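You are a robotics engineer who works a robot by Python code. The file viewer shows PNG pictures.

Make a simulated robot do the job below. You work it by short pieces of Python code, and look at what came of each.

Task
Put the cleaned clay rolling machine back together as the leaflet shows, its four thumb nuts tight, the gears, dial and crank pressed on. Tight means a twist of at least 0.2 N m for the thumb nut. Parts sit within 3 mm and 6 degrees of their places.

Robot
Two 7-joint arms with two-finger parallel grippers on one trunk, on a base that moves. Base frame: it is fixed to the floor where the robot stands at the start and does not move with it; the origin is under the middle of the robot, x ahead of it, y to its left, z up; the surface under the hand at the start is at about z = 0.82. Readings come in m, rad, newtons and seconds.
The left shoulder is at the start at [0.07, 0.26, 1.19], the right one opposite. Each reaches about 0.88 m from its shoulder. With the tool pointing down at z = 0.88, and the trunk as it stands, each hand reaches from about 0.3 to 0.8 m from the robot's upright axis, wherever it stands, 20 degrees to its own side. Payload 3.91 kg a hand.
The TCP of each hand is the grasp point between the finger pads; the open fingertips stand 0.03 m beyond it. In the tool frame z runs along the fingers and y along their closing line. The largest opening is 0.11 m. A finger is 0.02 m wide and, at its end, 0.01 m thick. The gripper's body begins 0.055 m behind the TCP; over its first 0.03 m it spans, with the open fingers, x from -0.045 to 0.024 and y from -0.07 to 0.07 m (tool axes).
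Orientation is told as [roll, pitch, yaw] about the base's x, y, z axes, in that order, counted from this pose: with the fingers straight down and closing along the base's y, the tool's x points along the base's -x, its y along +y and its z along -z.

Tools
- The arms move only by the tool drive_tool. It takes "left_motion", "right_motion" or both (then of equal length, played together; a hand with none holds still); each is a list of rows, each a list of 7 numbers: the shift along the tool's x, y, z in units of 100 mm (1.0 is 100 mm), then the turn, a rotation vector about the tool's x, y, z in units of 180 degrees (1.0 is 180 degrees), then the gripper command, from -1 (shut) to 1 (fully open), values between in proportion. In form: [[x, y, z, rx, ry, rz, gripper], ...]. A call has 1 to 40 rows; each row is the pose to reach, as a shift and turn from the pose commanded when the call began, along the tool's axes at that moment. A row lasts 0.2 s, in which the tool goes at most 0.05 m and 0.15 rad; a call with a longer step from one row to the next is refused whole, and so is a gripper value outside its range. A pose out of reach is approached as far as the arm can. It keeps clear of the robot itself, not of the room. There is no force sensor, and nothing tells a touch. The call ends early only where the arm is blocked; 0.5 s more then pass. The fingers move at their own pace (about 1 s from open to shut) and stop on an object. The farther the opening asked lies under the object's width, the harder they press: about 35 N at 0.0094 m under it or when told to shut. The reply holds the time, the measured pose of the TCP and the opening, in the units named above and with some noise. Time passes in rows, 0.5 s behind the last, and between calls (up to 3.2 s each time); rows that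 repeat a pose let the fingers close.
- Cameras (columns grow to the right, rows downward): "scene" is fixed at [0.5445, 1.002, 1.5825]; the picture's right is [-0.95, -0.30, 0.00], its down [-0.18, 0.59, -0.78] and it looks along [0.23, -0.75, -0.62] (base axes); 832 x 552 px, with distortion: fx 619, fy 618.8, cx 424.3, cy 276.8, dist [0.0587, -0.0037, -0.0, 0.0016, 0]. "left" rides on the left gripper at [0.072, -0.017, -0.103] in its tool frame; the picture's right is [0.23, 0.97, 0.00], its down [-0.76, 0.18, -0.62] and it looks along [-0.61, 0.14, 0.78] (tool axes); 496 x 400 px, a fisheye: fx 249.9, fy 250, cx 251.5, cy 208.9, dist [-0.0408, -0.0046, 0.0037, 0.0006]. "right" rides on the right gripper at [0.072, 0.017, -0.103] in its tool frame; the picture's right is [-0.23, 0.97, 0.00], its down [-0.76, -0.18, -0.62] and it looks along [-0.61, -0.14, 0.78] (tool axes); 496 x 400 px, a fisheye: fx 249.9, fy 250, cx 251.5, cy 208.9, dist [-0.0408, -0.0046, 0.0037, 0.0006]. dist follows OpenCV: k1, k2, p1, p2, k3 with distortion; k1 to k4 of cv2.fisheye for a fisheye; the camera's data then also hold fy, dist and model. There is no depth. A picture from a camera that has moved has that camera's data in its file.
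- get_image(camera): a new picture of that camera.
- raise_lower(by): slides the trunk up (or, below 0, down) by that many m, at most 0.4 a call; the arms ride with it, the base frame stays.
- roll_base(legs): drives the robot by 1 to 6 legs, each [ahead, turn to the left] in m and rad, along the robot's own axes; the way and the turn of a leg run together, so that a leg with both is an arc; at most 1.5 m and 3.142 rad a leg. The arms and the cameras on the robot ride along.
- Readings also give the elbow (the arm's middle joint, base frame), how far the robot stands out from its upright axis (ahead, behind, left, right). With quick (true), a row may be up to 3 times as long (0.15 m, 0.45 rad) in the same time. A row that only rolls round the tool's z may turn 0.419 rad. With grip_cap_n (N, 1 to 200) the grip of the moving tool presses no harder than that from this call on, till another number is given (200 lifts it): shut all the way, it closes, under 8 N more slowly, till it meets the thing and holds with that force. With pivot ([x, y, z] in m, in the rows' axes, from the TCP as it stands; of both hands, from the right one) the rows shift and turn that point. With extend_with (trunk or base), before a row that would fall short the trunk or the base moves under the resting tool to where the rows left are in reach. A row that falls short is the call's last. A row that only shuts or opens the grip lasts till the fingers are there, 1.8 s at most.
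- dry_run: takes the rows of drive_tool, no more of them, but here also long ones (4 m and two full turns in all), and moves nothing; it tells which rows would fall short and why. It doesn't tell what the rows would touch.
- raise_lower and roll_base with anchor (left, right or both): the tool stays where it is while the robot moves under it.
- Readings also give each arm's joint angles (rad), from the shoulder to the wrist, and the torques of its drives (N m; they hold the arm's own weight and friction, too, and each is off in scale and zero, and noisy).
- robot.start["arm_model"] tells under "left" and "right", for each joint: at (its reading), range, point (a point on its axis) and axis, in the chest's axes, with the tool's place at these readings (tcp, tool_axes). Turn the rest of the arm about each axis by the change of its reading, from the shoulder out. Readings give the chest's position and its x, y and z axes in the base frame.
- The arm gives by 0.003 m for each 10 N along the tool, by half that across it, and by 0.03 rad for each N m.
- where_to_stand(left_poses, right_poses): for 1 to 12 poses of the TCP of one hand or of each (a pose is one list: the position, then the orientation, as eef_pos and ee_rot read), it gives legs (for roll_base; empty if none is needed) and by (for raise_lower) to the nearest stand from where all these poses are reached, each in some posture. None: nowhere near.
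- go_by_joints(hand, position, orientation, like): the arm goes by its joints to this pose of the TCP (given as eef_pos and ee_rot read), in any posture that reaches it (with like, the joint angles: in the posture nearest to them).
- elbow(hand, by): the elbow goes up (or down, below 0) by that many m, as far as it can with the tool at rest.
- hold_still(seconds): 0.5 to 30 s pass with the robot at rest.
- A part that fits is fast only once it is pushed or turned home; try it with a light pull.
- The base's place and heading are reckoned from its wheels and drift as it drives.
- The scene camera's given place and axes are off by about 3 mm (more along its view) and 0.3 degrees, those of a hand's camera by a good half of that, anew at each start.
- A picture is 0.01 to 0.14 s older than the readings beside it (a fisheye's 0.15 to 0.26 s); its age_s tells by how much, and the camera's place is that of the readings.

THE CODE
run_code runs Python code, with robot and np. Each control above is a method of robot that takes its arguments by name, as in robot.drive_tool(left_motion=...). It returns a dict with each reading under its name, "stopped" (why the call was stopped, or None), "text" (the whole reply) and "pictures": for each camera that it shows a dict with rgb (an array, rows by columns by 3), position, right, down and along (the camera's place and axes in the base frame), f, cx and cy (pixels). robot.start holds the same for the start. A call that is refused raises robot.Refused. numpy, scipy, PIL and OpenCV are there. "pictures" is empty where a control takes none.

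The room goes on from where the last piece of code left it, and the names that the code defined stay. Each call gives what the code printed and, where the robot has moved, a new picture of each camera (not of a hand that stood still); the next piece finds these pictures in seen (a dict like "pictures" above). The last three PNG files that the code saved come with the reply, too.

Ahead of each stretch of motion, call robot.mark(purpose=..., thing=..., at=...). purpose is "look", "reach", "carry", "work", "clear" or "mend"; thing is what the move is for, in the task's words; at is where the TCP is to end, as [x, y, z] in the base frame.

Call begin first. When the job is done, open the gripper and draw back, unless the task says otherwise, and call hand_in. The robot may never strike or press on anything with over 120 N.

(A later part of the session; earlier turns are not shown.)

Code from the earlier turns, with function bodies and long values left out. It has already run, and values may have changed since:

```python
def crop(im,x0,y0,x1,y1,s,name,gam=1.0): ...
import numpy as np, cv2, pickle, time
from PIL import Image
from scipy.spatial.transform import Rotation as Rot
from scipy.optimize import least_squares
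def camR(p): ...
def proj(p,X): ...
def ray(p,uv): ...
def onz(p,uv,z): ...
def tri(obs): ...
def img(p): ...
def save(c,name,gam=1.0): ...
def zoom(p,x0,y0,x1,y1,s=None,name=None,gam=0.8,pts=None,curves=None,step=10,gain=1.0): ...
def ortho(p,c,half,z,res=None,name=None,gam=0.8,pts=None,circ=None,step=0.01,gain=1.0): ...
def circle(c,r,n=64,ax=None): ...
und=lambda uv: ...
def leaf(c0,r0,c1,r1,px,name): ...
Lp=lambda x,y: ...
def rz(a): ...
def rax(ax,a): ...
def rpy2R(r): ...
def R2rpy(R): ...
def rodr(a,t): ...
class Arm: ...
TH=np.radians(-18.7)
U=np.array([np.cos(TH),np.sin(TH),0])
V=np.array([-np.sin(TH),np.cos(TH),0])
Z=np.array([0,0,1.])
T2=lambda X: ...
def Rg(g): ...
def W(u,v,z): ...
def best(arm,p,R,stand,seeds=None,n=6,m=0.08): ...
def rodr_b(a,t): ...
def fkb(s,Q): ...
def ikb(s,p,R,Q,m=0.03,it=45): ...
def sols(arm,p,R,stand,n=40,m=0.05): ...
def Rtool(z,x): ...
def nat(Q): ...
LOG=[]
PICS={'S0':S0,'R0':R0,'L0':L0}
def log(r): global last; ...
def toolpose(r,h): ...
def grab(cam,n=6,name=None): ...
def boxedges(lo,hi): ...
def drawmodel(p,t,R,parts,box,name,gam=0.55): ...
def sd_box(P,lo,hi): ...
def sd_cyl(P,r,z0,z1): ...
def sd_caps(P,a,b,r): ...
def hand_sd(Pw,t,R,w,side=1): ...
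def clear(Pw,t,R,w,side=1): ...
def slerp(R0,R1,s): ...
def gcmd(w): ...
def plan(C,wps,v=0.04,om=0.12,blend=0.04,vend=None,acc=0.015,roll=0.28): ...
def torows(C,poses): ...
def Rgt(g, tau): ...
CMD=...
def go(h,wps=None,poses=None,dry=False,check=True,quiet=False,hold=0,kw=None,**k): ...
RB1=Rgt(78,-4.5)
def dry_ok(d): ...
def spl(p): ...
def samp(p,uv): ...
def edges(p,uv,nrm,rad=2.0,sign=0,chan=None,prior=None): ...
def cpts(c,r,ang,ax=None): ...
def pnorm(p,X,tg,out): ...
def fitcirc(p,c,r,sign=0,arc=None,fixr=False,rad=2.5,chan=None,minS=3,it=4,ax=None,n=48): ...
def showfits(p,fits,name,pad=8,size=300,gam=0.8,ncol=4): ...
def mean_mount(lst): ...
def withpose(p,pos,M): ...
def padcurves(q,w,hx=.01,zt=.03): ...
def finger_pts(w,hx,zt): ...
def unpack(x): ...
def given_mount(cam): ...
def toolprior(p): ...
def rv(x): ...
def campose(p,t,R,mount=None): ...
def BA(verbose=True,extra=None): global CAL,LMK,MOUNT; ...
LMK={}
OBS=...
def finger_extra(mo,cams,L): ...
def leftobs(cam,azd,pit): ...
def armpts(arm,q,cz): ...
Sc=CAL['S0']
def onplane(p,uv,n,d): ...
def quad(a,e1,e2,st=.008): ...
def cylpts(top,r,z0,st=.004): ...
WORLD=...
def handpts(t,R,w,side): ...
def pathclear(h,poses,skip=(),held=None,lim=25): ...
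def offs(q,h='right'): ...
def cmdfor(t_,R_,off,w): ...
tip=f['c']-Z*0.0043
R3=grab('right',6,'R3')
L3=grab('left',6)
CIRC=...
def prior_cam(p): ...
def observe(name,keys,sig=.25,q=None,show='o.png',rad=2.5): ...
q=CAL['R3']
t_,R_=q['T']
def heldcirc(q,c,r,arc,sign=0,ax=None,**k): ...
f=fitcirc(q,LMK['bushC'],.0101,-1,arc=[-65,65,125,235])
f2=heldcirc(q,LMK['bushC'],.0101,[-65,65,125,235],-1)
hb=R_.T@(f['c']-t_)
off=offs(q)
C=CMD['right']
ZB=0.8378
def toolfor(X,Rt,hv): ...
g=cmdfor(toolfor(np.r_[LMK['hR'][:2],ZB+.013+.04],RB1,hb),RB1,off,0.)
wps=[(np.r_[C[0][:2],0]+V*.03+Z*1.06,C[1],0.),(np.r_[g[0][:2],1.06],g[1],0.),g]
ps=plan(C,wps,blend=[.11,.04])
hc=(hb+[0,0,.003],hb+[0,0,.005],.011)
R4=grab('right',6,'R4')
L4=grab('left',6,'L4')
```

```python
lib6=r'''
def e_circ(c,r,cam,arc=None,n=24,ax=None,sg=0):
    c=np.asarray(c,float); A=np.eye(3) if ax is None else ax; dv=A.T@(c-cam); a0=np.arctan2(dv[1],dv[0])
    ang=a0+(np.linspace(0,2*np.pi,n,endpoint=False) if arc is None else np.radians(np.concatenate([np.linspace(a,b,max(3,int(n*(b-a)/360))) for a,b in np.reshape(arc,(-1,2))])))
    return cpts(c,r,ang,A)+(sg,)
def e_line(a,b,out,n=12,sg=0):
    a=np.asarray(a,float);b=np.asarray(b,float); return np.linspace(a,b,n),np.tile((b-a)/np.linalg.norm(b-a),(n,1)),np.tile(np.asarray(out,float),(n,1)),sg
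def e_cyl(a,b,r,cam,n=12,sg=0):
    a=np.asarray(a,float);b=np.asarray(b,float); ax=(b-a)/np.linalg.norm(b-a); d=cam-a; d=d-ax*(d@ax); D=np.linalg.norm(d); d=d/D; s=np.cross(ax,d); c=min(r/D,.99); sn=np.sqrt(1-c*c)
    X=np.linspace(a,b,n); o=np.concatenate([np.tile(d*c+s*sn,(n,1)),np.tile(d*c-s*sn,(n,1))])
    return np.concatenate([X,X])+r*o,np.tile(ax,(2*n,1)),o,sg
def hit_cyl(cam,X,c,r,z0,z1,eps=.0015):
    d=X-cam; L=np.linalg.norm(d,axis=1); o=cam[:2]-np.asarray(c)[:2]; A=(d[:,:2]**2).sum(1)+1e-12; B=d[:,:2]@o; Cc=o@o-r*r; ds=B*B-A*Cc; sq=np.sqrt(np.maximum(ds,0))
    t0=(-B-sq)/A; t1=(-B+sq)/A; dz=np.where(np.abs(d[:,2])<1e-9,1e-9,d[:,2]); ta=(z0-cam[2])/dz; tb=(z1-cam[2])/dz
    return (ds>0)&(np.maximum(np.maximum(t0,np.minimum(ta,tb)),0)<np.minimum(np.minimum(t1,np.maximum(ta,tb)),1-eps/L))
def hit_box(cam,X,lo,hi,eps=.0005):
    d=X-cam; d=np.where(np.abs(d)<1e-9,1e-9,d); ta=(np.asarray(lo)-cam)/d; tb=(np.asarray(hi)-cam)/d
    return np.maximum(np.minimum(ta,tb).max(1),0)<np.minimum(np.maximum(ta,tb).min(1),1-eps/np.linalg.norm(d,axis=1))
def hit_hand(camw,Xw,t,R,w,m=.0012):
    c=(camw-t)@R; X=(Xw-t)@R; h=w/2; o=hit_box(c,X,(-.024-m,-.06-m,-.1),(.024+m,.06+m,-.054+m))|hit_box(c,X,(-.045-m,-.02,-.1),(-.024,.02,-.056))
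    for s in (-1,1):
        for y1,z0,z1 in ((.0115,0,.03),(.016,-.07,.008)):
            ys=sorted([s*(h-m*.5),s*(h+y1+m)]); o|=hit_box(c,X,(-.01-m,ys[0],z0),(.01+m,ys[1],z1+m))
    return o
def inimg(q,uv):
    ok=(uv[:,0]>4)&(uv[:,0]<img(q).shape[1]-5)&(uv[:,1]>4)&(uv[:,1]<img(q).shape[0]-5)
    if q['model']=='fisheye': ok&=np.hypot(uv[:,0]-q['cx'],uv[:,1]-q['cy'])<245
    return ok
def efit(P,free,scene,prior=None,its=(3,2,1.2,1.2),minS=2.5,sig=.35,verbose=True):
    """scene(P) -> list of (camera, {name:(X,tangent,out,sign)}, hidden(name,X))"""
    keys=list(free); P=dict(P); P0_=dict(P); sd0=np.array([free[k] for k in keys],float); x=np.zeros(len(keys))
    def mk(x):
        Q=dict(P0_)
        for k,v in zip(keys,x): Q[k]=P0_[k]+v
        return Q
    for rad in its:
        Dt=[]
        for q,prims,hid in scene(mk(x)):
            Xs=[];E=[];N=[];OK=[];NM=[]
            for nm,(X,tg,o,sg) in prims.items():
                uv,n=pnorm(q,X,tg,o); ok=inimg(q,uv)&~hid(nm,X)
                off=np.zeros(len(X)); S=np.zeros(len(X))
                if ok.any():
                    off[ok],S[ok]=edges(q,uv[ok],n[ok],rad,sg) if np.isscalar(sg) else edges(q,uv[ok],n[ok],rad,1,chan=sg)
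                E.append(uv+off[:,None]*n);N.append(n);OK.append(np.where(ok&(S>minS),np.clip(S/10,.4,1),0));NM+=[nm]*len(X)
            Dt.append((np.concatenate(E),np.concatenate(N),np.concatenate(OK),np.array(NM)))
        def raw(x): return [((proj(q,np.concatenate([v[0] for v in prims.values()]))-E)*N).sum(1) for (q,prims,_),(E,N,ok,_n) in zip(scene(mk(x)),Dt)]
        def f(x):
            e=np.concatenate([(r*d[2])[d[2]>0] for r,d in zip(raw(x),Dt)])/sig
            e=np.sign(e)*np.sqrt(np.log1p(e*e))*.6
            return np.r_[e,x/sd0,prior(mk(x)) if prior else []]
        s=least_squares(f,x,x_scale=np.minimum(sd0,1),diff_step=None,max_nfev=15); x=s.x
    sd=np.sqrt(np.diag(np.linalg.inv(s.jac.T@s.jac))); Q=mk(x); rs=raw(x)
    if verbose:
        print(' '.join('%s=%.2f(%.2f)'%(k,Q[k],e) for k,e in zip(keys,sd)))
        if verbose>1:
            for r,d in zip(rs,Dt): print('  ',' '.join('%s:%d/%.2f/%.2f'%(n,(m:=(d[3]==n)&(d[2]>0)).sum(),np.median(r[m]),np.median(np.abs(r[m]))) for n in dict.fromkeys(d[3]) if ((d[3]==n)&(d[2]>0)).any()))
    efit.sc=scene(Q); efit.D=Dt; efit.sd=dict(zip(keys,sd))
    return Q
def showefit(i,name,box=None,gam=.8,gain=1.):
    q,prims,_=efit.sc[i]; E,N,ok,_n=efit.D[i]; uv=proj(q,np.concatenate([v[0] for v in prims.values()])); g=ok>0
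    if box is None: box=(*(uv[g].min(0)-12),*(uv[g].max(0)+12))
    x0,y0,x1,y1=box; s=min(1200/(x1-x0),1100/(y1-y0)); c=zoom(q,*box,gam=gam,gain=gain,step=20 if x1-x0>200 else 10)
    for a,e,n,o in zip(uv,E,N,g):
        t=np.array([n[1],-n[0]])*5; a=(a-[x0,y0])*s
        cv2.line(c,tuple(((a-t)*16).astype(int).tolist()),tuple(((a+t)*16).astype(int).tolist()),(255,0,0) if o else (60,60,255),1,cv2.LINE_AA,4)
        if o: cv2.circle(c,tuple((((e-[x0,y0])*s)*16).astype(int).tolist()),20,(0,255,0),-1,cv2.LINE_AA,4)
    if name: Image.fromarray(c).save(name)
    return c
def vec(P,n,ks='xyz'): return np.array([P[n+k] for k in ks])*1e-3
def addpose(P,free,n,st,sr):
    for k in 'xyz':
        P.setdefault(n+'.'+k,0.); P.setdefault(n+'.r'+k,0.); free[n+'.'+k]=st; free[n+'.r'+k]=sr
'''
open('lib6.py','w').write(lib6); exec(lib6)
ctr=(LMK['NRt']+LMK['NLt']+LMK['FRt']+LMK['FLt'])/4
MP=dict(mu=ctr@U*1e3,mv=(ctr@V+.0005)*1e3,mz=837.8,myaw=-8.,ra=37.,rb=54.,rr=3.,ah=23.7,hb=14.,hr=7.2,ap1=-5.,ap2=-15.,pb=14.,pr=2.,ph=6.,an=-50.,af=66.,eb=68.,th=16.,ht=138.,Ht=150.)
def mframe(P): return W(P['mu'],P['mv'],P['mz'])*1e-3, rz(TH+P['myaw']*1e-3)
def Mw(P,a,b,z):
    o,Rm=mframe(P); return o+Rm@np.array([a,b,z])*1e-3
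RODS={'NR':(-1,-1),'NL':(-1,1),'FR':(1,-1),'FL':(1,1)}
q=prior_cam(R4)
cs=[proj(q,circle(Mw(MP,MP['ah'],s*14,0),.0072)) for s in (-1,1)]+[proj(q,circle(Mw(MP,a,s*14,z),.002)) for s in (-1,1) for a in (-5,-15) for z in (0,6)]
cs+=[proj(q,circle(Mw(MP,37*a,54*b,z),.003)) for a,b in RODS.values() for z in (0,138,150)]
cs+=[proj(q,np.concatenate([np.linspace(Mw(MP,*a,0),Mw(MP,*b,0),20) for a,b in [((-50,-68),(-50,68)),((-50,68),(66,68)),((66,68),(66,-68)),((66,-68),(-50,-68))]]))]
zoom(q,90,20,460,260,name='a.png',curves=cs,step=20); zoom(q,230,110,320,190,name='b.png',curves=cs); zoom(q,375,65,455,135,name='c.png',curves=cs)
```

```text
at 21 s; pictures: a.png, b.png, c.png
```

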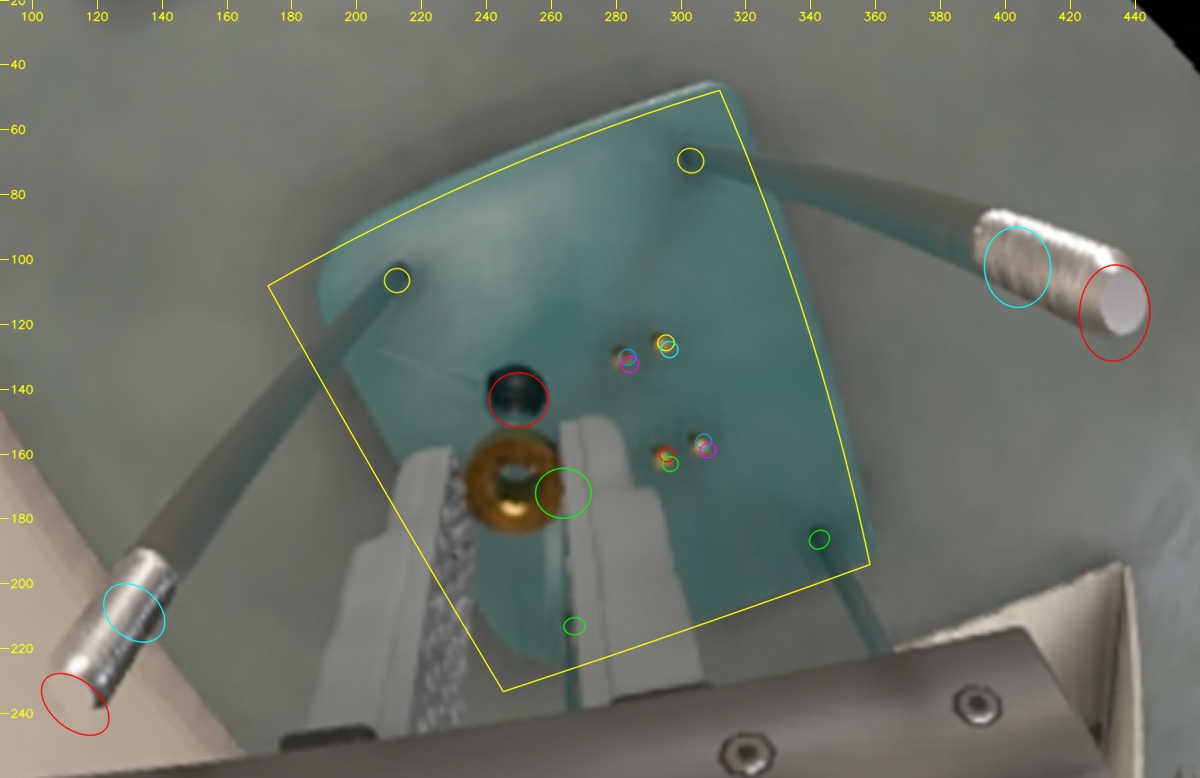

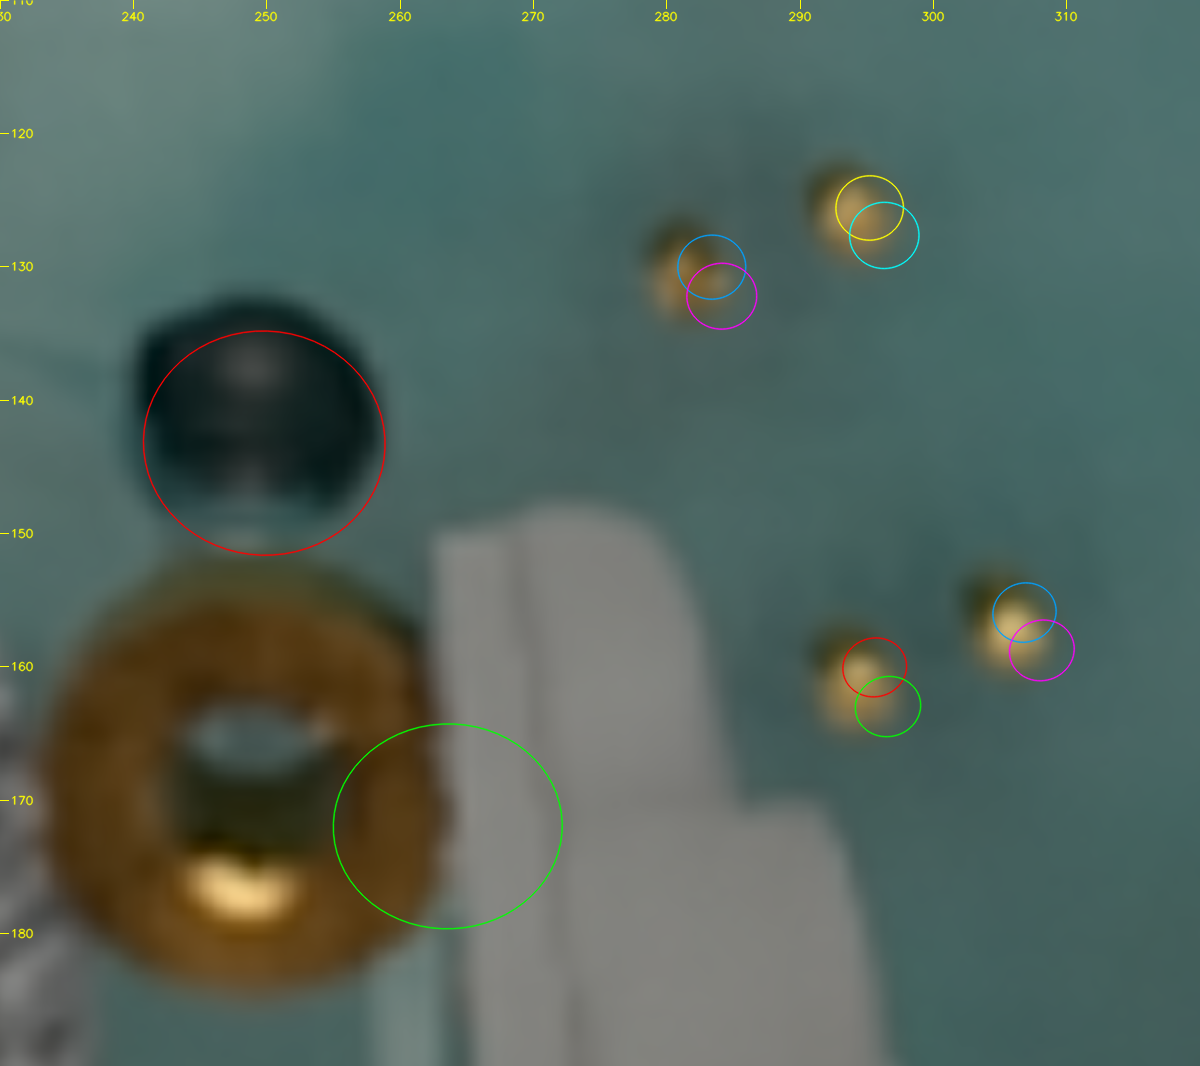

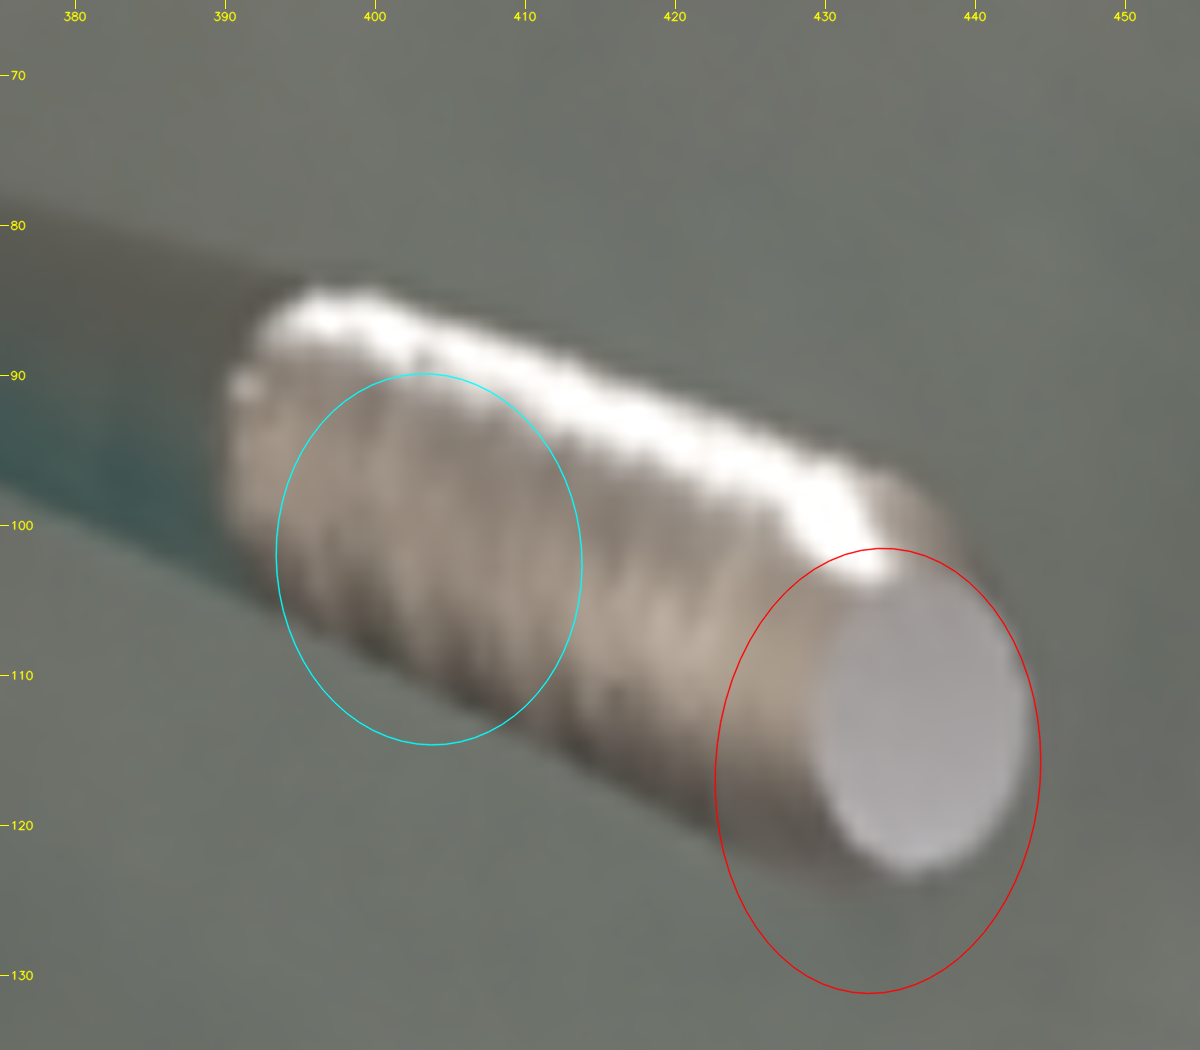

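```python
MP.update(ht=136.,rt=2.,an=-52.,eb=70.,af=65.,ap1=-4.3,ap2=-14.3)
for c in ('right','left'):
    for k in 'xyz': MP[c+'.'+k]=0.; MP[c+'.r'+k]=0.
MOUNT0={c:MOUNT[c] for c in MOUNT}; PRI={}
def getcam(P,n):
    p=PICS[n]
    if p['cam']=='scene':
        return withpose(p,Sc['position']+vec(P,'scene.'),camR(Sc)@rv(vec(P,'scene.r')))
    c=p['cam']; src=p.get('posefrom',n)
    if src not in PRI: PRI[src]=toolprior(PICS[src])
    t_,R_=PRI[src]
    return campose(p,t_+vec(P,src+'.'),rv(vec(P,src+'.r'))@R_,(MOUNT0[c][0]+vec(P,c+'.'),MOUNT0[c][1]@rv(vec(P,c+'.r'))))
def width(n):
    p=PICS[n]; return LOG[p['logi']][p['cam']+'_gripper_width']
def base_prims(P,q,holes='RL',pins='RL',rods=RODS,rod0=3,tips=True):
    cam=q['position']; o,Rm=mframe(P); pr={}; M=lambda a,b,z:o+Rm@np.array([a,b,z])*1e-3
    for k in rods:
        a,b=RODS[k]; a*=P['ra']; b*=P['rb']
        if rod0<100: pr['rod'+k]=e_cyl(M(a,b,rod0),M(a,b,P['ht']-4),P['rr']*1e-3,cam,14)
        if q['cam']=='right':
            pr['thr'+k]=e_cyl(M(a,b,P['ht']+2),M(a,b,P['Ht']-3),P['rr']*1e-3,cam,4)
            if tips and np.linalg.norm(M(a,b,150)-cam)<.22: pr['tip'+k]=e_circ(M(a,b,P['Ht']),P['rt']*1e-3,cam,[-80,80],24)
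        elif tips and q['cam']=='left': pr['tip'+k]=e_line(M(a,b-1,P['Ht']-.3),M(a,b+1,P['Ht']-.3),Z,3)
        if rod0<10 and q['cam']!='scene': pr['foot'+k]=e_circ(M(a,b,0),P['rr']*1e-3,cam,[130,230],12)
    for k,s in (('R',-1),('L',1)):
        if k in holes: pr['hole'+k]=e_circ(M(P['ah'],s*P['hb'],0),P['hr']*1e-3,cam,None,28,sg=1)
        if k in pins:
            for j in '12':
                a=P['ap'+j]; RB=(-.7,0,.7)
                pr['pinf'+k+j]=e_circ(M(a,s*P['pb'],0),P['pr']*1e-3,cam,[120,240],12)
                pr['pins'+k+j]=e_cyl(M(a,s*P['pb'],1),M(a,s*P['pb'],P['ph']-1.5),P['pr']*1e-3,cam,3,sg=RB)
                pr['pint'+k+j]=e_circ(M(a,s*P['pb'],P['ph']-.7),P['pr']*1e-3,cam,[-60,60],12,sg=RB)
    cl=Rm.T@(cam-o)*1e3; TE=(.8,-.4,-.4)
    for nm,a,b,out,side in [('eN',(P['an'],-58),(P['an'],58),(-1,0),cl[0]<P['an']),('eF',(P['af'],-42),(P['af'],42),(1,0),cl[0]>P['af']),('eR',(-42,-P['eb']),(38,-P['eb']),(0,-1),cl[1]<-P['eb']),('eL',(-42,P['eb']),(38,P['eb']),(0,1),cl[1]>P['eb'])]:
        z=-P['th'] if side else -.5; ow=Rm@np.array([*out,0.])
        pr[nm]=e_line(M(*a,z),M(*b,z),ow-Z*.3 if side else ow+Z*.1,14,sg=TE)
    return pr
def hider(P,q,w=None,cyls=(),rods=True,also=None):
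    cam=q['position']; cy=list(cyls)
    if rods: cy+=[('rod'+k+'thr'+k+'tip'+k+'foot'+k,Mw(P,a*P['ra'],b*P['rb'],0),.0045,P['mz']*1e-3,(P['mz']+P['Ht']+1)*1e-3) for k,(a,b) in RODS.items()]
    def hid(nm,X):
        h=np.zeros(len(X),bool)
        for own,c,r_,z0,z1 in cy:
            if nm not in own: h|=hit_cyl(cam,X,c,r_,z0,z1)
        if w is not None: h|=hit_hand(cam,X,*q['T'],w)
        if also: h|=also(nm,X)
        return h
    return hid
def leafhid(q):
    def f(nm,X):
        uv=proj(q,X); return (uv[:,0]-255)<(uv[:,1]-194)*(85/159)+2
    return f
def scene1(P):
    out=[]
    for n in ('R1','R4','L2','S0'):
        q=getcam(P,n); cy=[]
        if n=='R4': c=q['T'][0]+q['T'][1]@hb; cy=[('',c,.0115,c[2]-.008,c[2]+.001)]
        out.append((q,base_prims(P,q,holes='' if n=='L2' else 'RL',pins='' if n=='S0' else 'RL'),hider(P,q,None if n=='S0' else width(n),cy,also=leafhid(q) if n=='S0' else None)))
    return out
fr=dict(mu=3,mv=3,mz=2,myaw=15)
for n in ('R1','R4','L2'): addpose(MP,fr,n,.6,1.3)
addpose(MP,fr,'scene',2,2)
MP['mv']-=1.2; MP['mz']-=.5
t=time.time(); MP=efit(MP,fr,scene1,its=(4,3,2),verbose=1)
fr.update(ra=1,rb=1,rr=.2,ah=1,hb=.3,hr=.3,ap1=1,ap2=1,pb=.5,pr=.3,ph=1,an=2,af=2,eb=2,th=2,Ht=2,rt=.3)
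addpose(MP,fr,'right',.4,1.4); addpose(MP,fr,'left',.9,1.9)
MP=efit(MP,fr,scene1,its=(2.5,1.5,1.2),verbose=2); print(time.time()-t)
showefit(1,'a.png'); showefit(0,'b.png'); showefit(2,'c.png')
```

```text
mu=899.02(0.38) mv=475.14(0.36) mz=837.90(0.40) myaw=-16.17(1.43) R1.x=0.36(0.42) R1.rx=-0.05(1.00) R1.y=-0.59(0.39) R1.ry=-0.51(1.12) R1.z=-0.12(0.50) R1.rz=-0.23(1.20) R4.x=0.37(0.38) R4.rx=1.83(0.67) R4.y=0.39(0.37) R4.ry=-0.62(0.81) R4.z=0.15(0.40) R4.rz=-0.08(1.16) L2.x=-0.72(0.42) L2.rx=-0.54(1.08) L2.y=0.17(0.38) L2.ry=0.89(1.20) L2.z=-0.13(0.41) L2.rz=0.04(1.21) scene.x=-0.15(1.53) scene.rx=0.61(1.32) scene.y=0.06(1.62) scene.ry=-0.20(1.45) scene.z=0.56(1.67) scene.rz=0.26(1.41)
mu=899.01(0.57) mv=475.20(0.50) mz=837.84(0.72) myaw=-16.06(1.74) R1.x=0.37(0.48) R1.rx=0.41(1.07) R1.y=-0.70(0.46) R1.ry=-0.47(1.17) R1.z=-0.27(0.53) R1.rz=-0.26(1.19) R4.x=0.41(0.47) R4.rx=2.17(0.97) R4.y=0.52(0.48) R4.ry=-1.45(1.00) R4.z=0.28(0.47) R4.rz=-0.60(1.16) L2.x=-0.76(0.54) L2.rx=-0.82(1.18) L2.y=0.10(0.53) L2.ry=1.10(1.24) L2.z=-0.14(0.54) L2.rz=0.57(1.24) scene.x=-0.26(1.53) scene.rx=0.69(1.32) scene.y=0.55(1.66) scene.ry=-0.15(1.44) scene.z=0.79(1.68) scene.rz=0.32(1.43) ra=36.83(0.15) rb=53.92(0.13) rr=2.87(0.03) ah=24.29(0.20) hb=14.04(0.14) hr=7.57(0.10) ap1=-3.02(0.18) ap2=-13.16(0.18) pb=14.06(0.11) pr=1.89(0.08) ph=7.80(0.31) an=-52.58(0.26) af=60.07(0.31) eb=69.75(0.22) th=16.70(0.36) Ht=150.32(0.47) rt=2.01(0.10) right.x=-0.05(0.36) right.rx=-0.09(0.96) right.y=-0.03(0.36) right.ry=0.90(0.94) right.z=-0.00(0.38) right.rz=-0.71(1.26) left.x=0.02(0.71) left.rx=0.84(1.63) left.y=-0.17(0.65) left.ry=-0.08(1.68) left.z=0.02(0.68) left.rz=0.95(1.44)
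   rodNR:28/0.16/0.17 thrNR:8/0.30/0.64 footNR:3/0.09/0.09 rodNL:28/0.16/0.23 thrNL:8/0.11/0.11 footNL:3/0.15/0.17 rodFR:17/0.06/0.12 footFR:3/0.05/0.11 rodFL:26/0.30/0.44 thrFL:7/0.73/0.73 footFL:3/-0.01/0.14 holeR:28/-0.04/0.11 pinfR1:4/-0.13/0.23 pinsR1:6/-0.42/0.42 pintR1:4/-0.19/0.19 pinfR2:4/-0.03/0.08 pinsR2:6/-0.39/0.39 pintR2:4/-0.13/0.20 holeL:28/-0.08/0.20 pinfL1:4/-0.48/0.48 pinsL1:6/-0.45/0.45 pintL1:4/-0.29/0.29 pinfL2:4/-0.37/0.37 pinsL2:6/-0.46/0.46 pintL2:4/-0.02/0.12 eN:14/0.23/0.23 eF:14/0.05/0.07 eR:10/-0.28/0.28 eL:7/0.20/0.20
   rodNR:28/0.05/0.25 thrNR:8/-0.17/0.17 tipNR:10/-0.05/0.12 footNR:3/0.10/0.10 rodNL:8/-0.06/0.31 footNL:3/-0.13/0.31 rodFR:27/-0.01/0.11 thrFR:7/-0.08/0.10 tipFR:7/-0.03/0.16 footFR:3/0.12/0.15 rodFL:2/0.55/0.55 footFL:1/-0.14/0.14 holeR:21/-0.11/0.18 pinfR1:4/-0.00/0.02 pinsR1:6/0.22/0.22 pintR1:4/0.29/0.29 pinfR2:4/-0.09/0.11 pinsR2:6/0.30/0.30 pintR2:4/0.43/0.43 pinfL1:4/-0.11/0.11 pinsL1:3/-0.03/0.03 pintL1:1/0.35/0.35 pinfL2:4/-0.06/0.25 pinsL2:6/0.20/0.20 pintL2:4/0.65/0.65 eN:12/-0.12/0.12 eF:5/0.01/0.07 eR:14/-0.09/0.09 eL:5/0.89/0.89
   rodNR:24/-0.17/0.21 tipNR:3/0.63/0.63 footNR:3/0.02/0.06 rodNL:28/-0.06/0.24 tipNL:3/1.06/1.06 footNL:3/0.11/0.11 rodFR:23/0.19/0.31 tipFR:3/0.48/0.48 footFR:3/0.16/0.16 pinfR1:2/0.16/0.16 pinsR1:2/0.64/0.64 pintR1:4/-0.21/0.21 pinfR2:4/-0.01/0.06 pinsR2:5/0.02/0.22 pintR2:2/-0.79/0.79 pinfL1:2/-0.15/0.16 pinsL1:2/0.60/0.60 pintL1:4/-0.20/0.20 pinfL2:4/0.01/0.14 pinsL2:6/-0.20/0.28 pintL2:1/-0.67/0.67 eN:14/-0.12/0.15 eF:1/0.98/0.98 eR:10/0.11/0.17 eL:1/-0.48/0.48
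   rodNR:28/0.02/0.13 rodNL:25/-0.22/0.22 rodFR:27/0.09/0.16 rodFL:6/0.02/0.04 holeR:25/0.02/0.05 holeL:19/0.12/0.15 eN:14/-0.02/0.02 eF:6/0.11/0.11 eR:12/0.15/0.17
22.265054941177368
at 21 s; pictures: a.png, b.png, c.png
```

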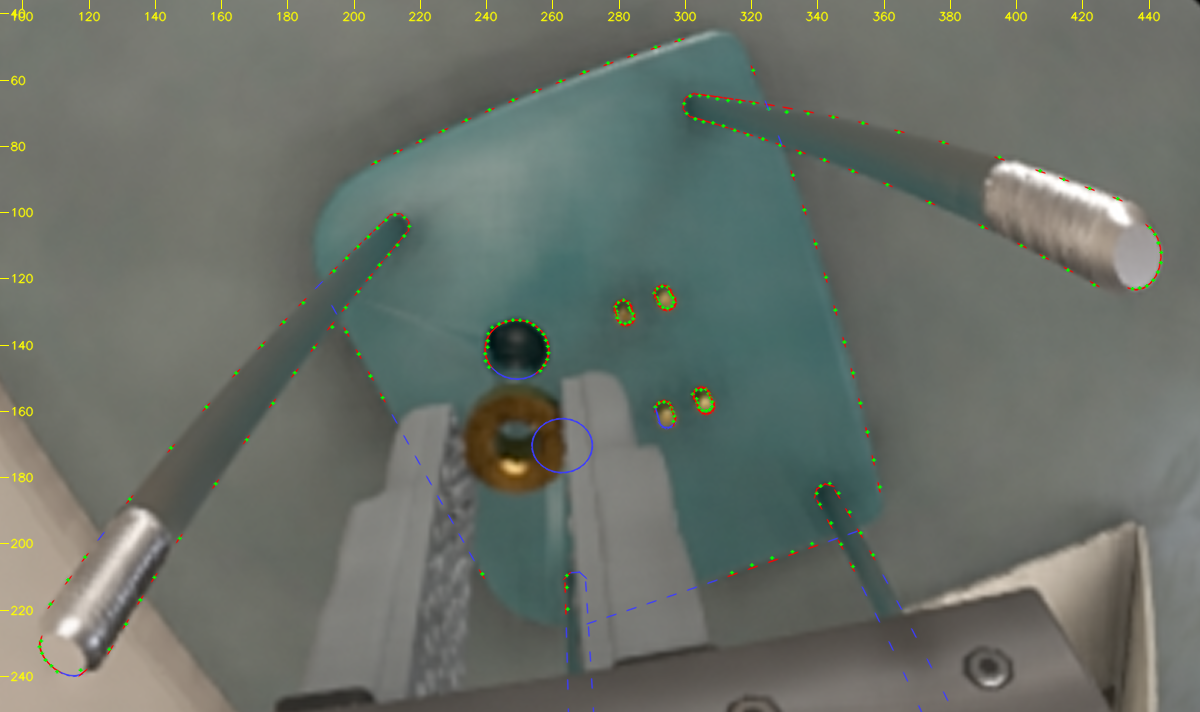

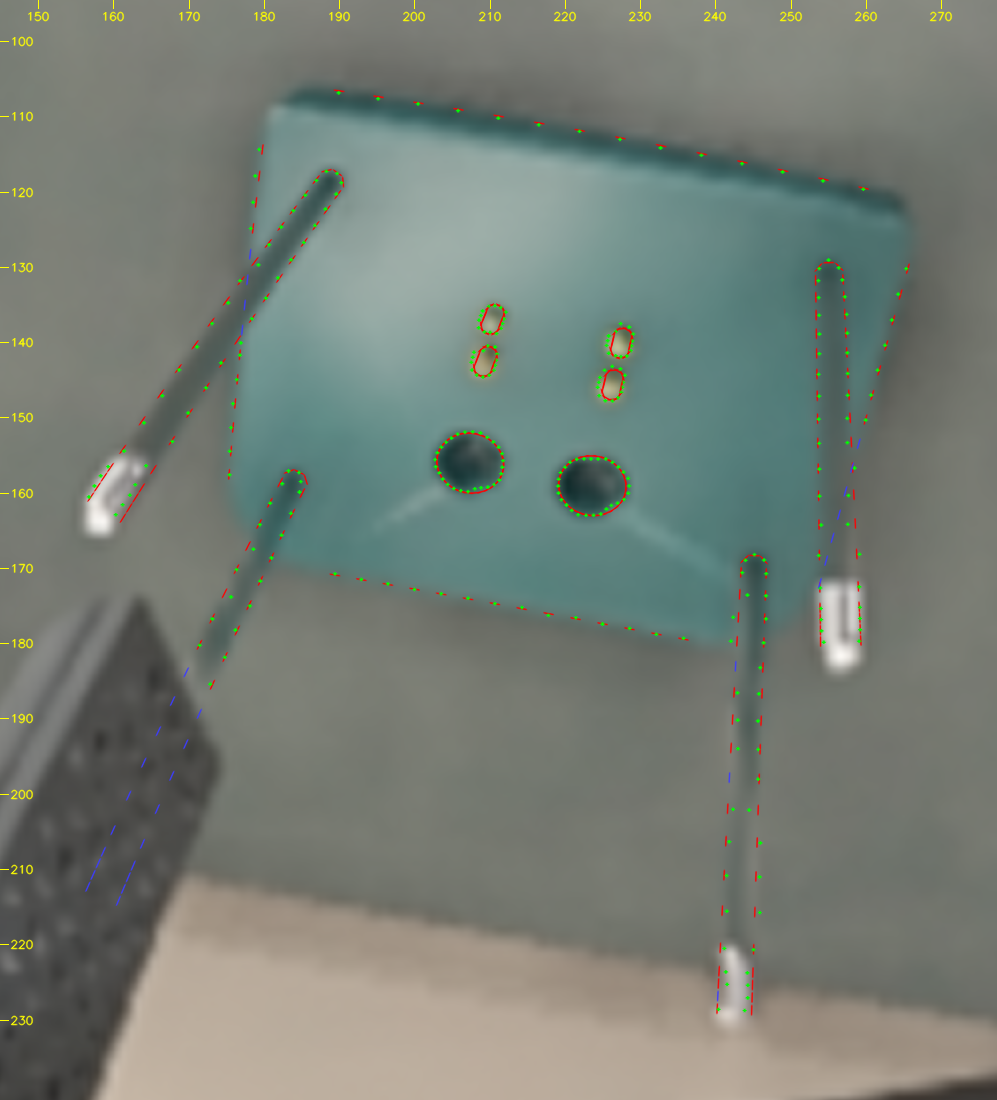

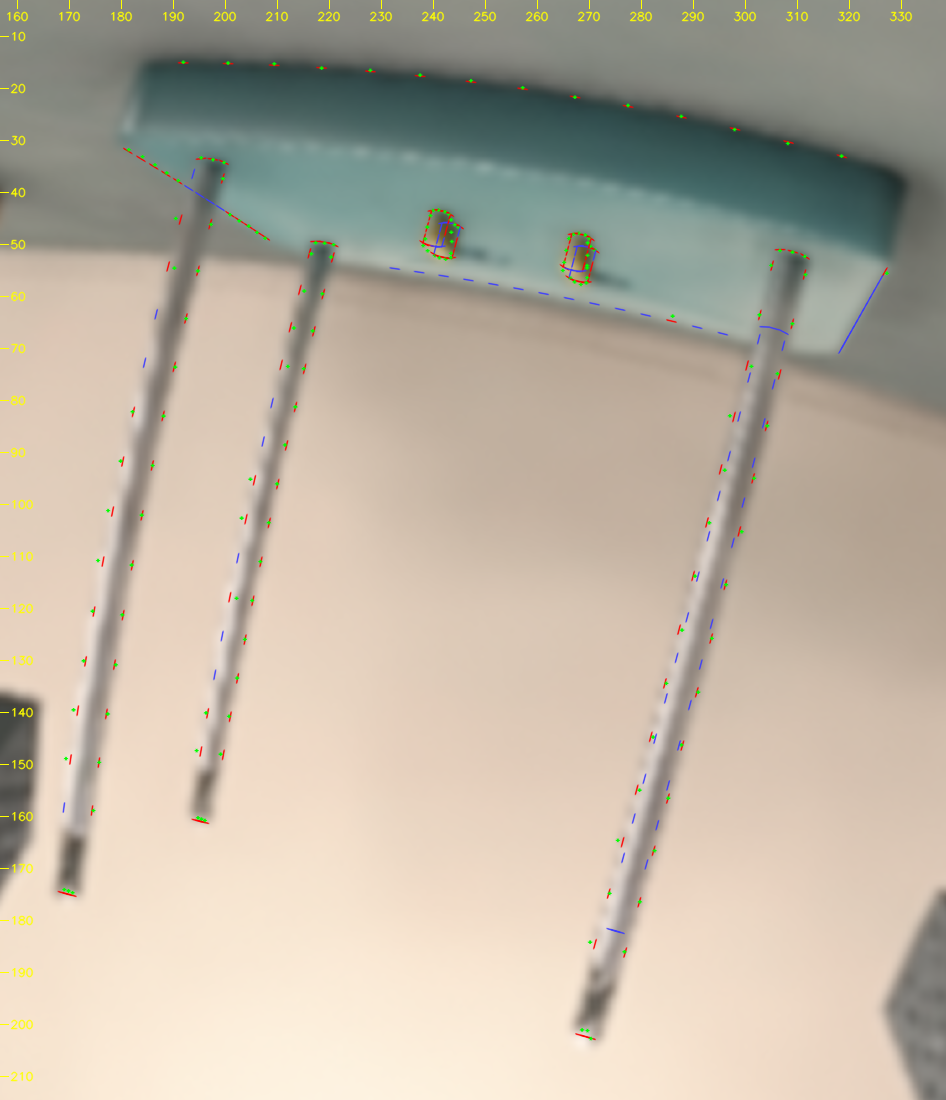

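```python
MP.update(ra=37.,rb=54.,ah=24.15,hb=14.,ap1=-3.,ap2=-13.,pb=14.)
fr=dict(mu=3,mv=3,mz=2,myaw=15,Ht=1,an=1,af=1,eb=1,th=1)
for n in ('R1','R4','L2'): addpose(MP,fr,n,.6,1.3)
addpose(MP,fr,'scene',2,2); addpose(MP,fr,'right',.4,1.4); addpose(MP,fr,'left',.9,1.9)
# priors must stay centred on the readings
def centred(keys,sds): return lambda P:np.array([P[k]/s for k,s in zip(keys,sds)])
def efitc(P,fr,scene,**k):
    ck=[k_ for k_ in fr if '.' in k_]; f2={k_:(50 if k_ in ck else v) for k_,v in fr.items()}
    p0=k.pop('prior',None); c=centred(ck,[fr[k_] for k_ in ck])
    return efit(P,f2,scene,prior=(lambda P:np.r_[c(P),p0(P)]) if p0 else c,**k)
MP=efitc(MP,fr,scene1,its=(1.5,1.2),verbose=1)
HELD={}
def heldpose(P,q):
    t_,R_=q['T']; return t_+R_@vec(P,'h_'), R_@HELD['R']@rv(vec(P,'h_r'))
def sethold(P,q,c,Rw=None):
    t_,R_=q['T']; HELD['R']=R_.T@(np.eye(3) if Rw is None else Rw); v=R_.T@(c-t_)*1e3
    P.update(h_x=v[0],h_y=v[1],h_z=v[2],h_rx=0.,h_ry=0.,h_rz=0.)
MP.update(bfr=10.05,bft=5.,bbr=6.9,bh=12.5)
def bush_prims(P,q,c,A,nm='b'):
    cam=q['position']; z=A[:,2]*1e-3; pr={}; BR=(-.7,0,.7)
    if (cam-c)@A[:,2]>.06 and q['cam']=='right':
        pr[nm+'top']=e_circ(c,P['bfr']*1e-3,cam,[-70,70],40,A); pr[nm+'fl']=e_circ(c-z*P['bft'],P['bfr']*1e-3,cam,[130,230],40,A)
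    else:
        pr[nm+'side']=e_cyl(c-z*(P['bft']+2),c-z*(P['bh']-1.5),P['bbr']*1e-3,cam,4); pr[nm+'bot']=e_circ(c-z*P['bh'],P['bbr']*1e-3-.0005,cam,[135,225],24,A)
    return pr
def snap_scene(nR,nL,heldprims,heldcyl,bp={},placed=lambda P:[],extra=None,wL=.11):
    def sc(P):
        out=[]; qR=getcam(P,nR); c,A=heldpose(P,qR); wR=width(nR)
        for n in (nR,nL):
            if n is None: continue
            q=qR if n==nR else getcam(P,n); k=dict(bp)
            if n==nL: k['holes']=''
            pr=base_prims(P,q,**k); hp=heldprims(P,q,c,A) if heldprims else {}; pr.update(hp)
            if extra: pr.update(extra(P,q))
            cy=[(''.join(hp),)+z for z in (heldcyl(P,c,A) if heldcyl else [])]+placed(P)
            out.append((q,pr,hider(P,q,wR if n==nR else wL,cy,also=None if n==nR else (lambda nm,X,q=q:hit_hand(q['position'],X,*qR['T'],wR,.0008)))))
        return out
    return sc
def inM(P,X):
    o,Rm=mframe(P); return Rm.T@(X-o)*1e3
def tiltM(P,A): return (mframe(P)[1].T@A[:,2])[:2]*1e3
bushcyl=lambda P,c,A:[(c,.0115,c[2]-.006,c[2]+.001),(c,.0085,c[2]-.014,c[2])]
q=getcam(MP,'R4'); sethold(MP,q,q['T'][0]+q['T'][1]@hb)
fr=dict(h_x=1,h_y=.5,h_z=1,h_rx=5,h_ry=10,bh=1,bbr=.3); addpose(MP,fr,'R4',.8,1.8); addpose(MP,fr,'L4',1,1.8)
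MP=efitc(MP,fr,snap_scene('R4','L4',bush_prims,bushcyl),verbose=2)
q=getcam(MP,'R4'); c,A=heldpose(MP,q); print('bush top in machine frame',inM(MP,c),'tilt',tiltM(MP,A))
a=showefit(0,None,(220,120,280,195)); b=showefit(1,None,(215,40,275,115)); Image.fromarray(np.hstack([a,b])).resize((1500,937)).save('a.png')
```

```text
mu=899.25(0.51) mv=475.24(0.50) mz=837.57(0.58) myaw=-16.40(1.59) Ht=150.48(0.31) an=-52.69(0.20) af=60.04(0.28) eb=69.88(0.17) th=16.71(0.33) R1.x=0.00(0.47) R1.rx=0.23(1.06) R1.y=-0.35(0.45) R1.ry=0.12(1.16) R1.z=-0.17(0.50) R1.rz=-0.09(1.19) R4.x=0.28(0.45) R4.rx=1.23(0.94) R4.y=0.27(0.44) R4.ry=-0.95(0.95) R4.z=0.24(0.47) R4.rz=-0.61(1.15) L2.x=-0.26(0.53) L2.rx=-0.34(1.17) L2.y=0.02(0.53) L2.ry=0.33(1.24) L2.z=-0.11(0.54) L2.rz=0.51(1.24) scene.x=-0.31(1.52) scene.rx=0.67(1.32) scene.y=0.71(1.59) scene.ry=-0.21(1.43) scene.z=0.76(1.67) scene.rz=0.15(1.41) right.x=-0.14(0.36) right.rx=-0.16(0.91) right.y=-0.20(0.36) right.ry=1.89(0.93) right.z=-0.04(0.38) right.rz=-0.98(1.24) left.x=0.36(0.68) left.rx=0.71(1.62) left.y=-0.29(0.65) left.ry=-0.22(1.67) left.z=-0.45(0.65) left.rz=1.15(1.44)
h_x=0.52(0.25) h_y=-0.56(0.21) h_z=25.28(0.45) h_rx=-0.03(4.97) h_ry=-0.45(9.82) bh=12.36(0.53) bbr=6.74(0.21) R4.x=0.29(0.04) R4.rx=1.43(0.57) R4.y=0.28(0.04) R4.ry=-1.13(0.65) R4.z=0.24(0.09) R4.rz=-0.85(1.00) L4.x=-0.25(0.40) L4.rx=-0.01(1.31) L4.y=0.68(0.25) L4.ry=0.04(1.57) L4.z=-0.02(0.30) L4.rz=0.50(1.50)
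   rodNR:28/-0.02/0.28 thrNR:8/-0.22/0.22 tipNR:10/-0.07/0.13 footNR:3/-0.04/0.13 rodNL:8/-0.06/0.18 footNL:3/-0.14/0.20 rodFR:27/-0.07/0.13 thrFR:7/-0.11/0.16 tipFR:7/0.03/0.12 footFR:3/-0.04/0.06 rodFL:2/0.65/0.65 footFL:1/-0.07/0.07 holeR:22/-0.03/0.25 pinfR1:4/-0.09/0.09 pinsR1:6/0.19/0.19 pintR1:4/0.37/0.37 pinfR2:4/-0.07/0.12 pinsR2:6/0.25/0.25 pintR2:4/0.52/0.52 pinfL1:4/-0.05/0.11 pinsL1:3/-0.06/0.06 pinfL2:4/-0.02/0.13 pinsL2:6/0.19/0.23 pintL2:4/0.60/0.60 eN:12/-0.09/0.09 eF:4/-0.17/0.17 eR:14/-0.09/0.09 eL:5/0.90/0.90 btop:11/0.06/0.11 bfl:10/0.04/0.10
   rodNR:24/-0.22/0.22 tipNR:3/0.88/0.88 footNR:3/-0.02/0.10 rodNL:28/-0.07/0.16 tipNL:2/-0.15/0.84 footNL:3/0.01/0.08 rodFR:25/0.01/0.16 tipFR:3/0.48/0.48 footFR:3/0.02/0.03 pinfR1:2/0.01/0.07 pinsR1:2/0.47/0.47 pintR1:4/-0.31/0.31 pinfR2:4/-0.08/0.15 pinsR2:5/-0.21/0.25 pintR2:2/-0.71/0.71 pinfL1:2/-0.21/0.30 pinsL1:3/-0.02/0.94 pintL1:4/-0.34/0.36 pinfL2:4/-0.29/0.29 pinsL2:6/-0.16/0.28 pintL2:2/-0.70/0.70 eN:14/-0.04/0.14 eR:10/-0.02/0.11 bside:7/0.10/0.10 bbot:6/-0.01/0.04
bush top in machine frame [ 22.7952 -13.7541  53.5798] tilt [-0.5355 -0.3665]
at 21 s; pictures: a.png
```

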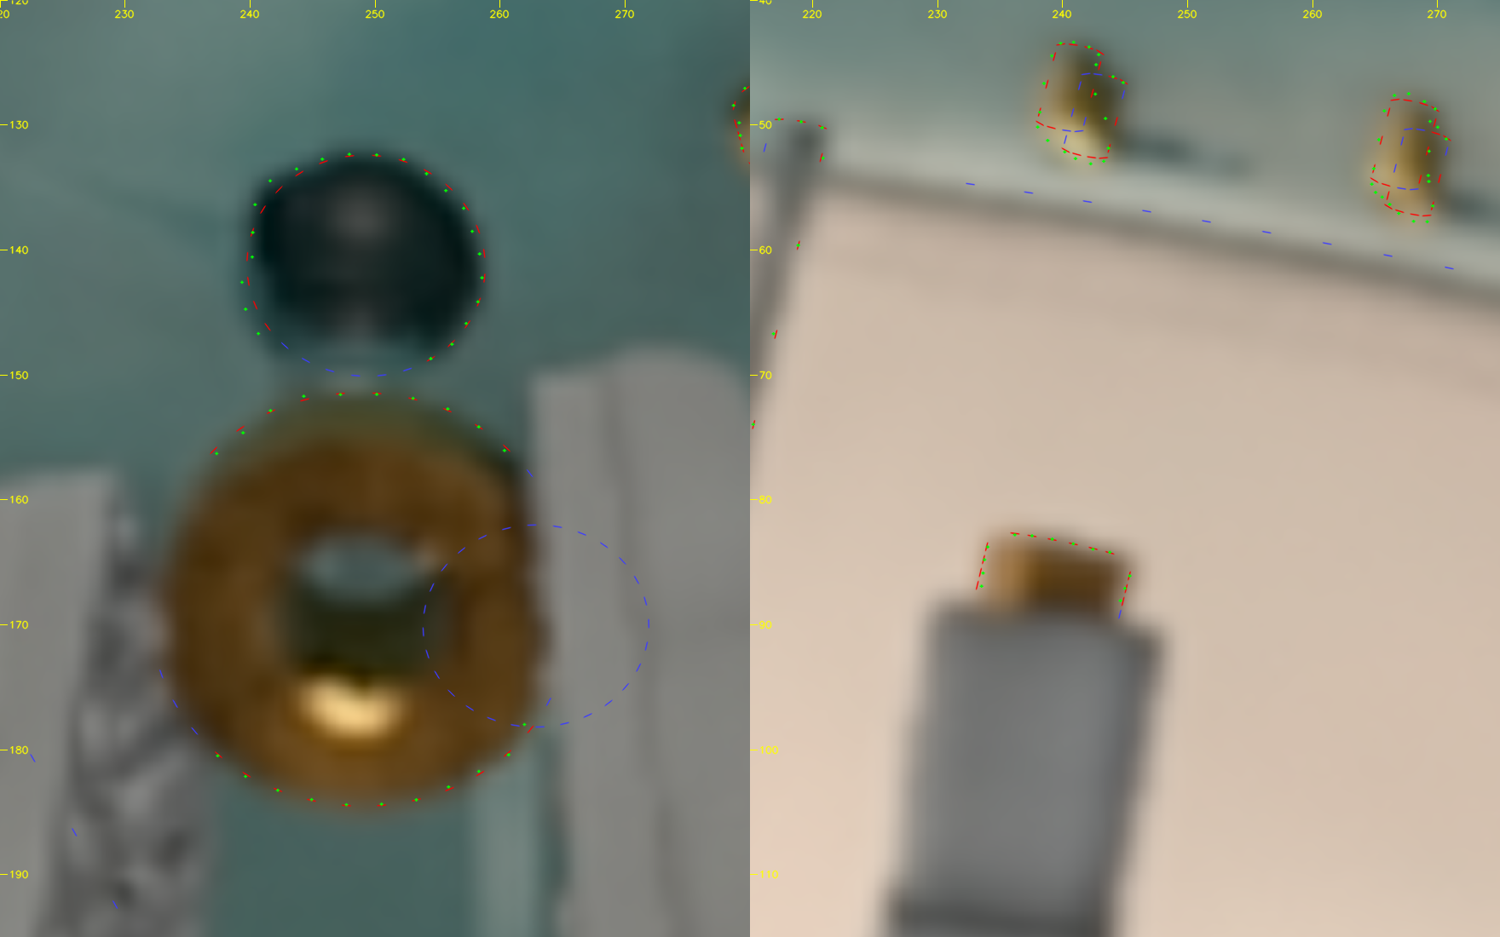

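```python
for k,(a,b) in RODS.items(): WORLD[k]=cylpts(Mw(MP,a*37,b*54,150.5),.003,.837,.002)
def goal(P,n,tM,loc=(0,0,0),yaw=None,level=True,w=None,C=None):
    """command that puts the held part's point loc (mm, its own frame) at tM (machine frame)"""
    q=getcam(P,n); t_,R_=q['T']; c,A=heldpose(P,q); C=C or CMD['right']; dR=np.eye(3)
    if level:
        ax=np.cross(A[:,2],Z); dR=rv(ax)
    if yaw is not None:
        A2=mframe(P)[1].T@dR@A; dy=(yaw-np.arctan2(A2[1,0],A2[0,0])+np.pi)%(2*np.pi)-np.pi; dR=rz(dy)@dR
    pt=c+A@np.array(loc)*1e-3; tn_=Mw(P,*tM)+dR@(t_-pt)
    return (C[0]+tn_-t_,dR@C[1],C[2] if w is None else w)
g=goal(MP,'R4',(24.15,-14,15.))
ps=plan(CMD['right'],[g],v=.015,acc=.006); print(pathclear('right',ps,skip=('table',)))
r=go('right',poses=ps)
R5=grab('right',6,'R5'); L5=grab('left',6,'L5')
def snapfit(nR,nL,hp,hc,fh,verbose=1,its=(3,2,1.2,1.2),**k):
    global MP
    fr=dict(fh); addpose(MP,fr,nR,.8,1.8)
    if nL: addpose(MP,fr,nL,1,1.8)
    MP=efitc(MP,fr,snap_scene(nR,nL,hp,hc,**k),verbose=verbose,its=its)
    c,A=heldpose(MP,getcam(MP,nR)); print('held at',np.round(inM(MP,c),2),'tilt',np.round(tiltM(MP,A),1)); return c,A
c,A=snapfit('R5','L5',bush_prims,bushcyl,dict(h_x=.3,h_y=.3,h_z=.3))
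showefit(0,'a.png'); showefit(1,'b.png',(200,20,300,100))
```

```text
{'NL': (22.1, 'body', 2), 'FL': (11.3, 'bump', 4), 'FR': (10.8, 'collar', 4), 'NR': (16.8, 'cam', 4)}
t 23.3 rows 5 stopped None TCP uvz [0.9246 0.4621 0.879 ] err mm uvz [ 1.8 -1.5 -0. ] rot mrad [-0.9 -1.4  1.3] w 0.0192 q [1.686, 0.375, -2.299, 0.834, -1.175, 0.49, 1.157] tq [26.92, -1.02, 3.8, -3.26, -0.51, 0.12, -0.07] chest 1.1919
h_x=0.50(0.17) h_y=-0.59(0.20) h_z=25.13(0.23) R5.x=-0.47(0.06) R5.rx=0.58(0.79) R5.y=1.58(0.05) R5.ry=-0.84(0.97) R5.z=0.38(0.22) R5.rz=-0.57(1.33) L5.x=-0.47(0.38) L5.rx=0.12(1.30) L5.y=0.87(0.24) L5.ry=0.39(1.57) L5.z=0.02(0.29) L5.rz=0.28(1.48)
held at [ 25.23 -14.09  16.82] tilt [-0.7  0.3]
at 23 s; pictures: scene, right, a.png, b.png
```

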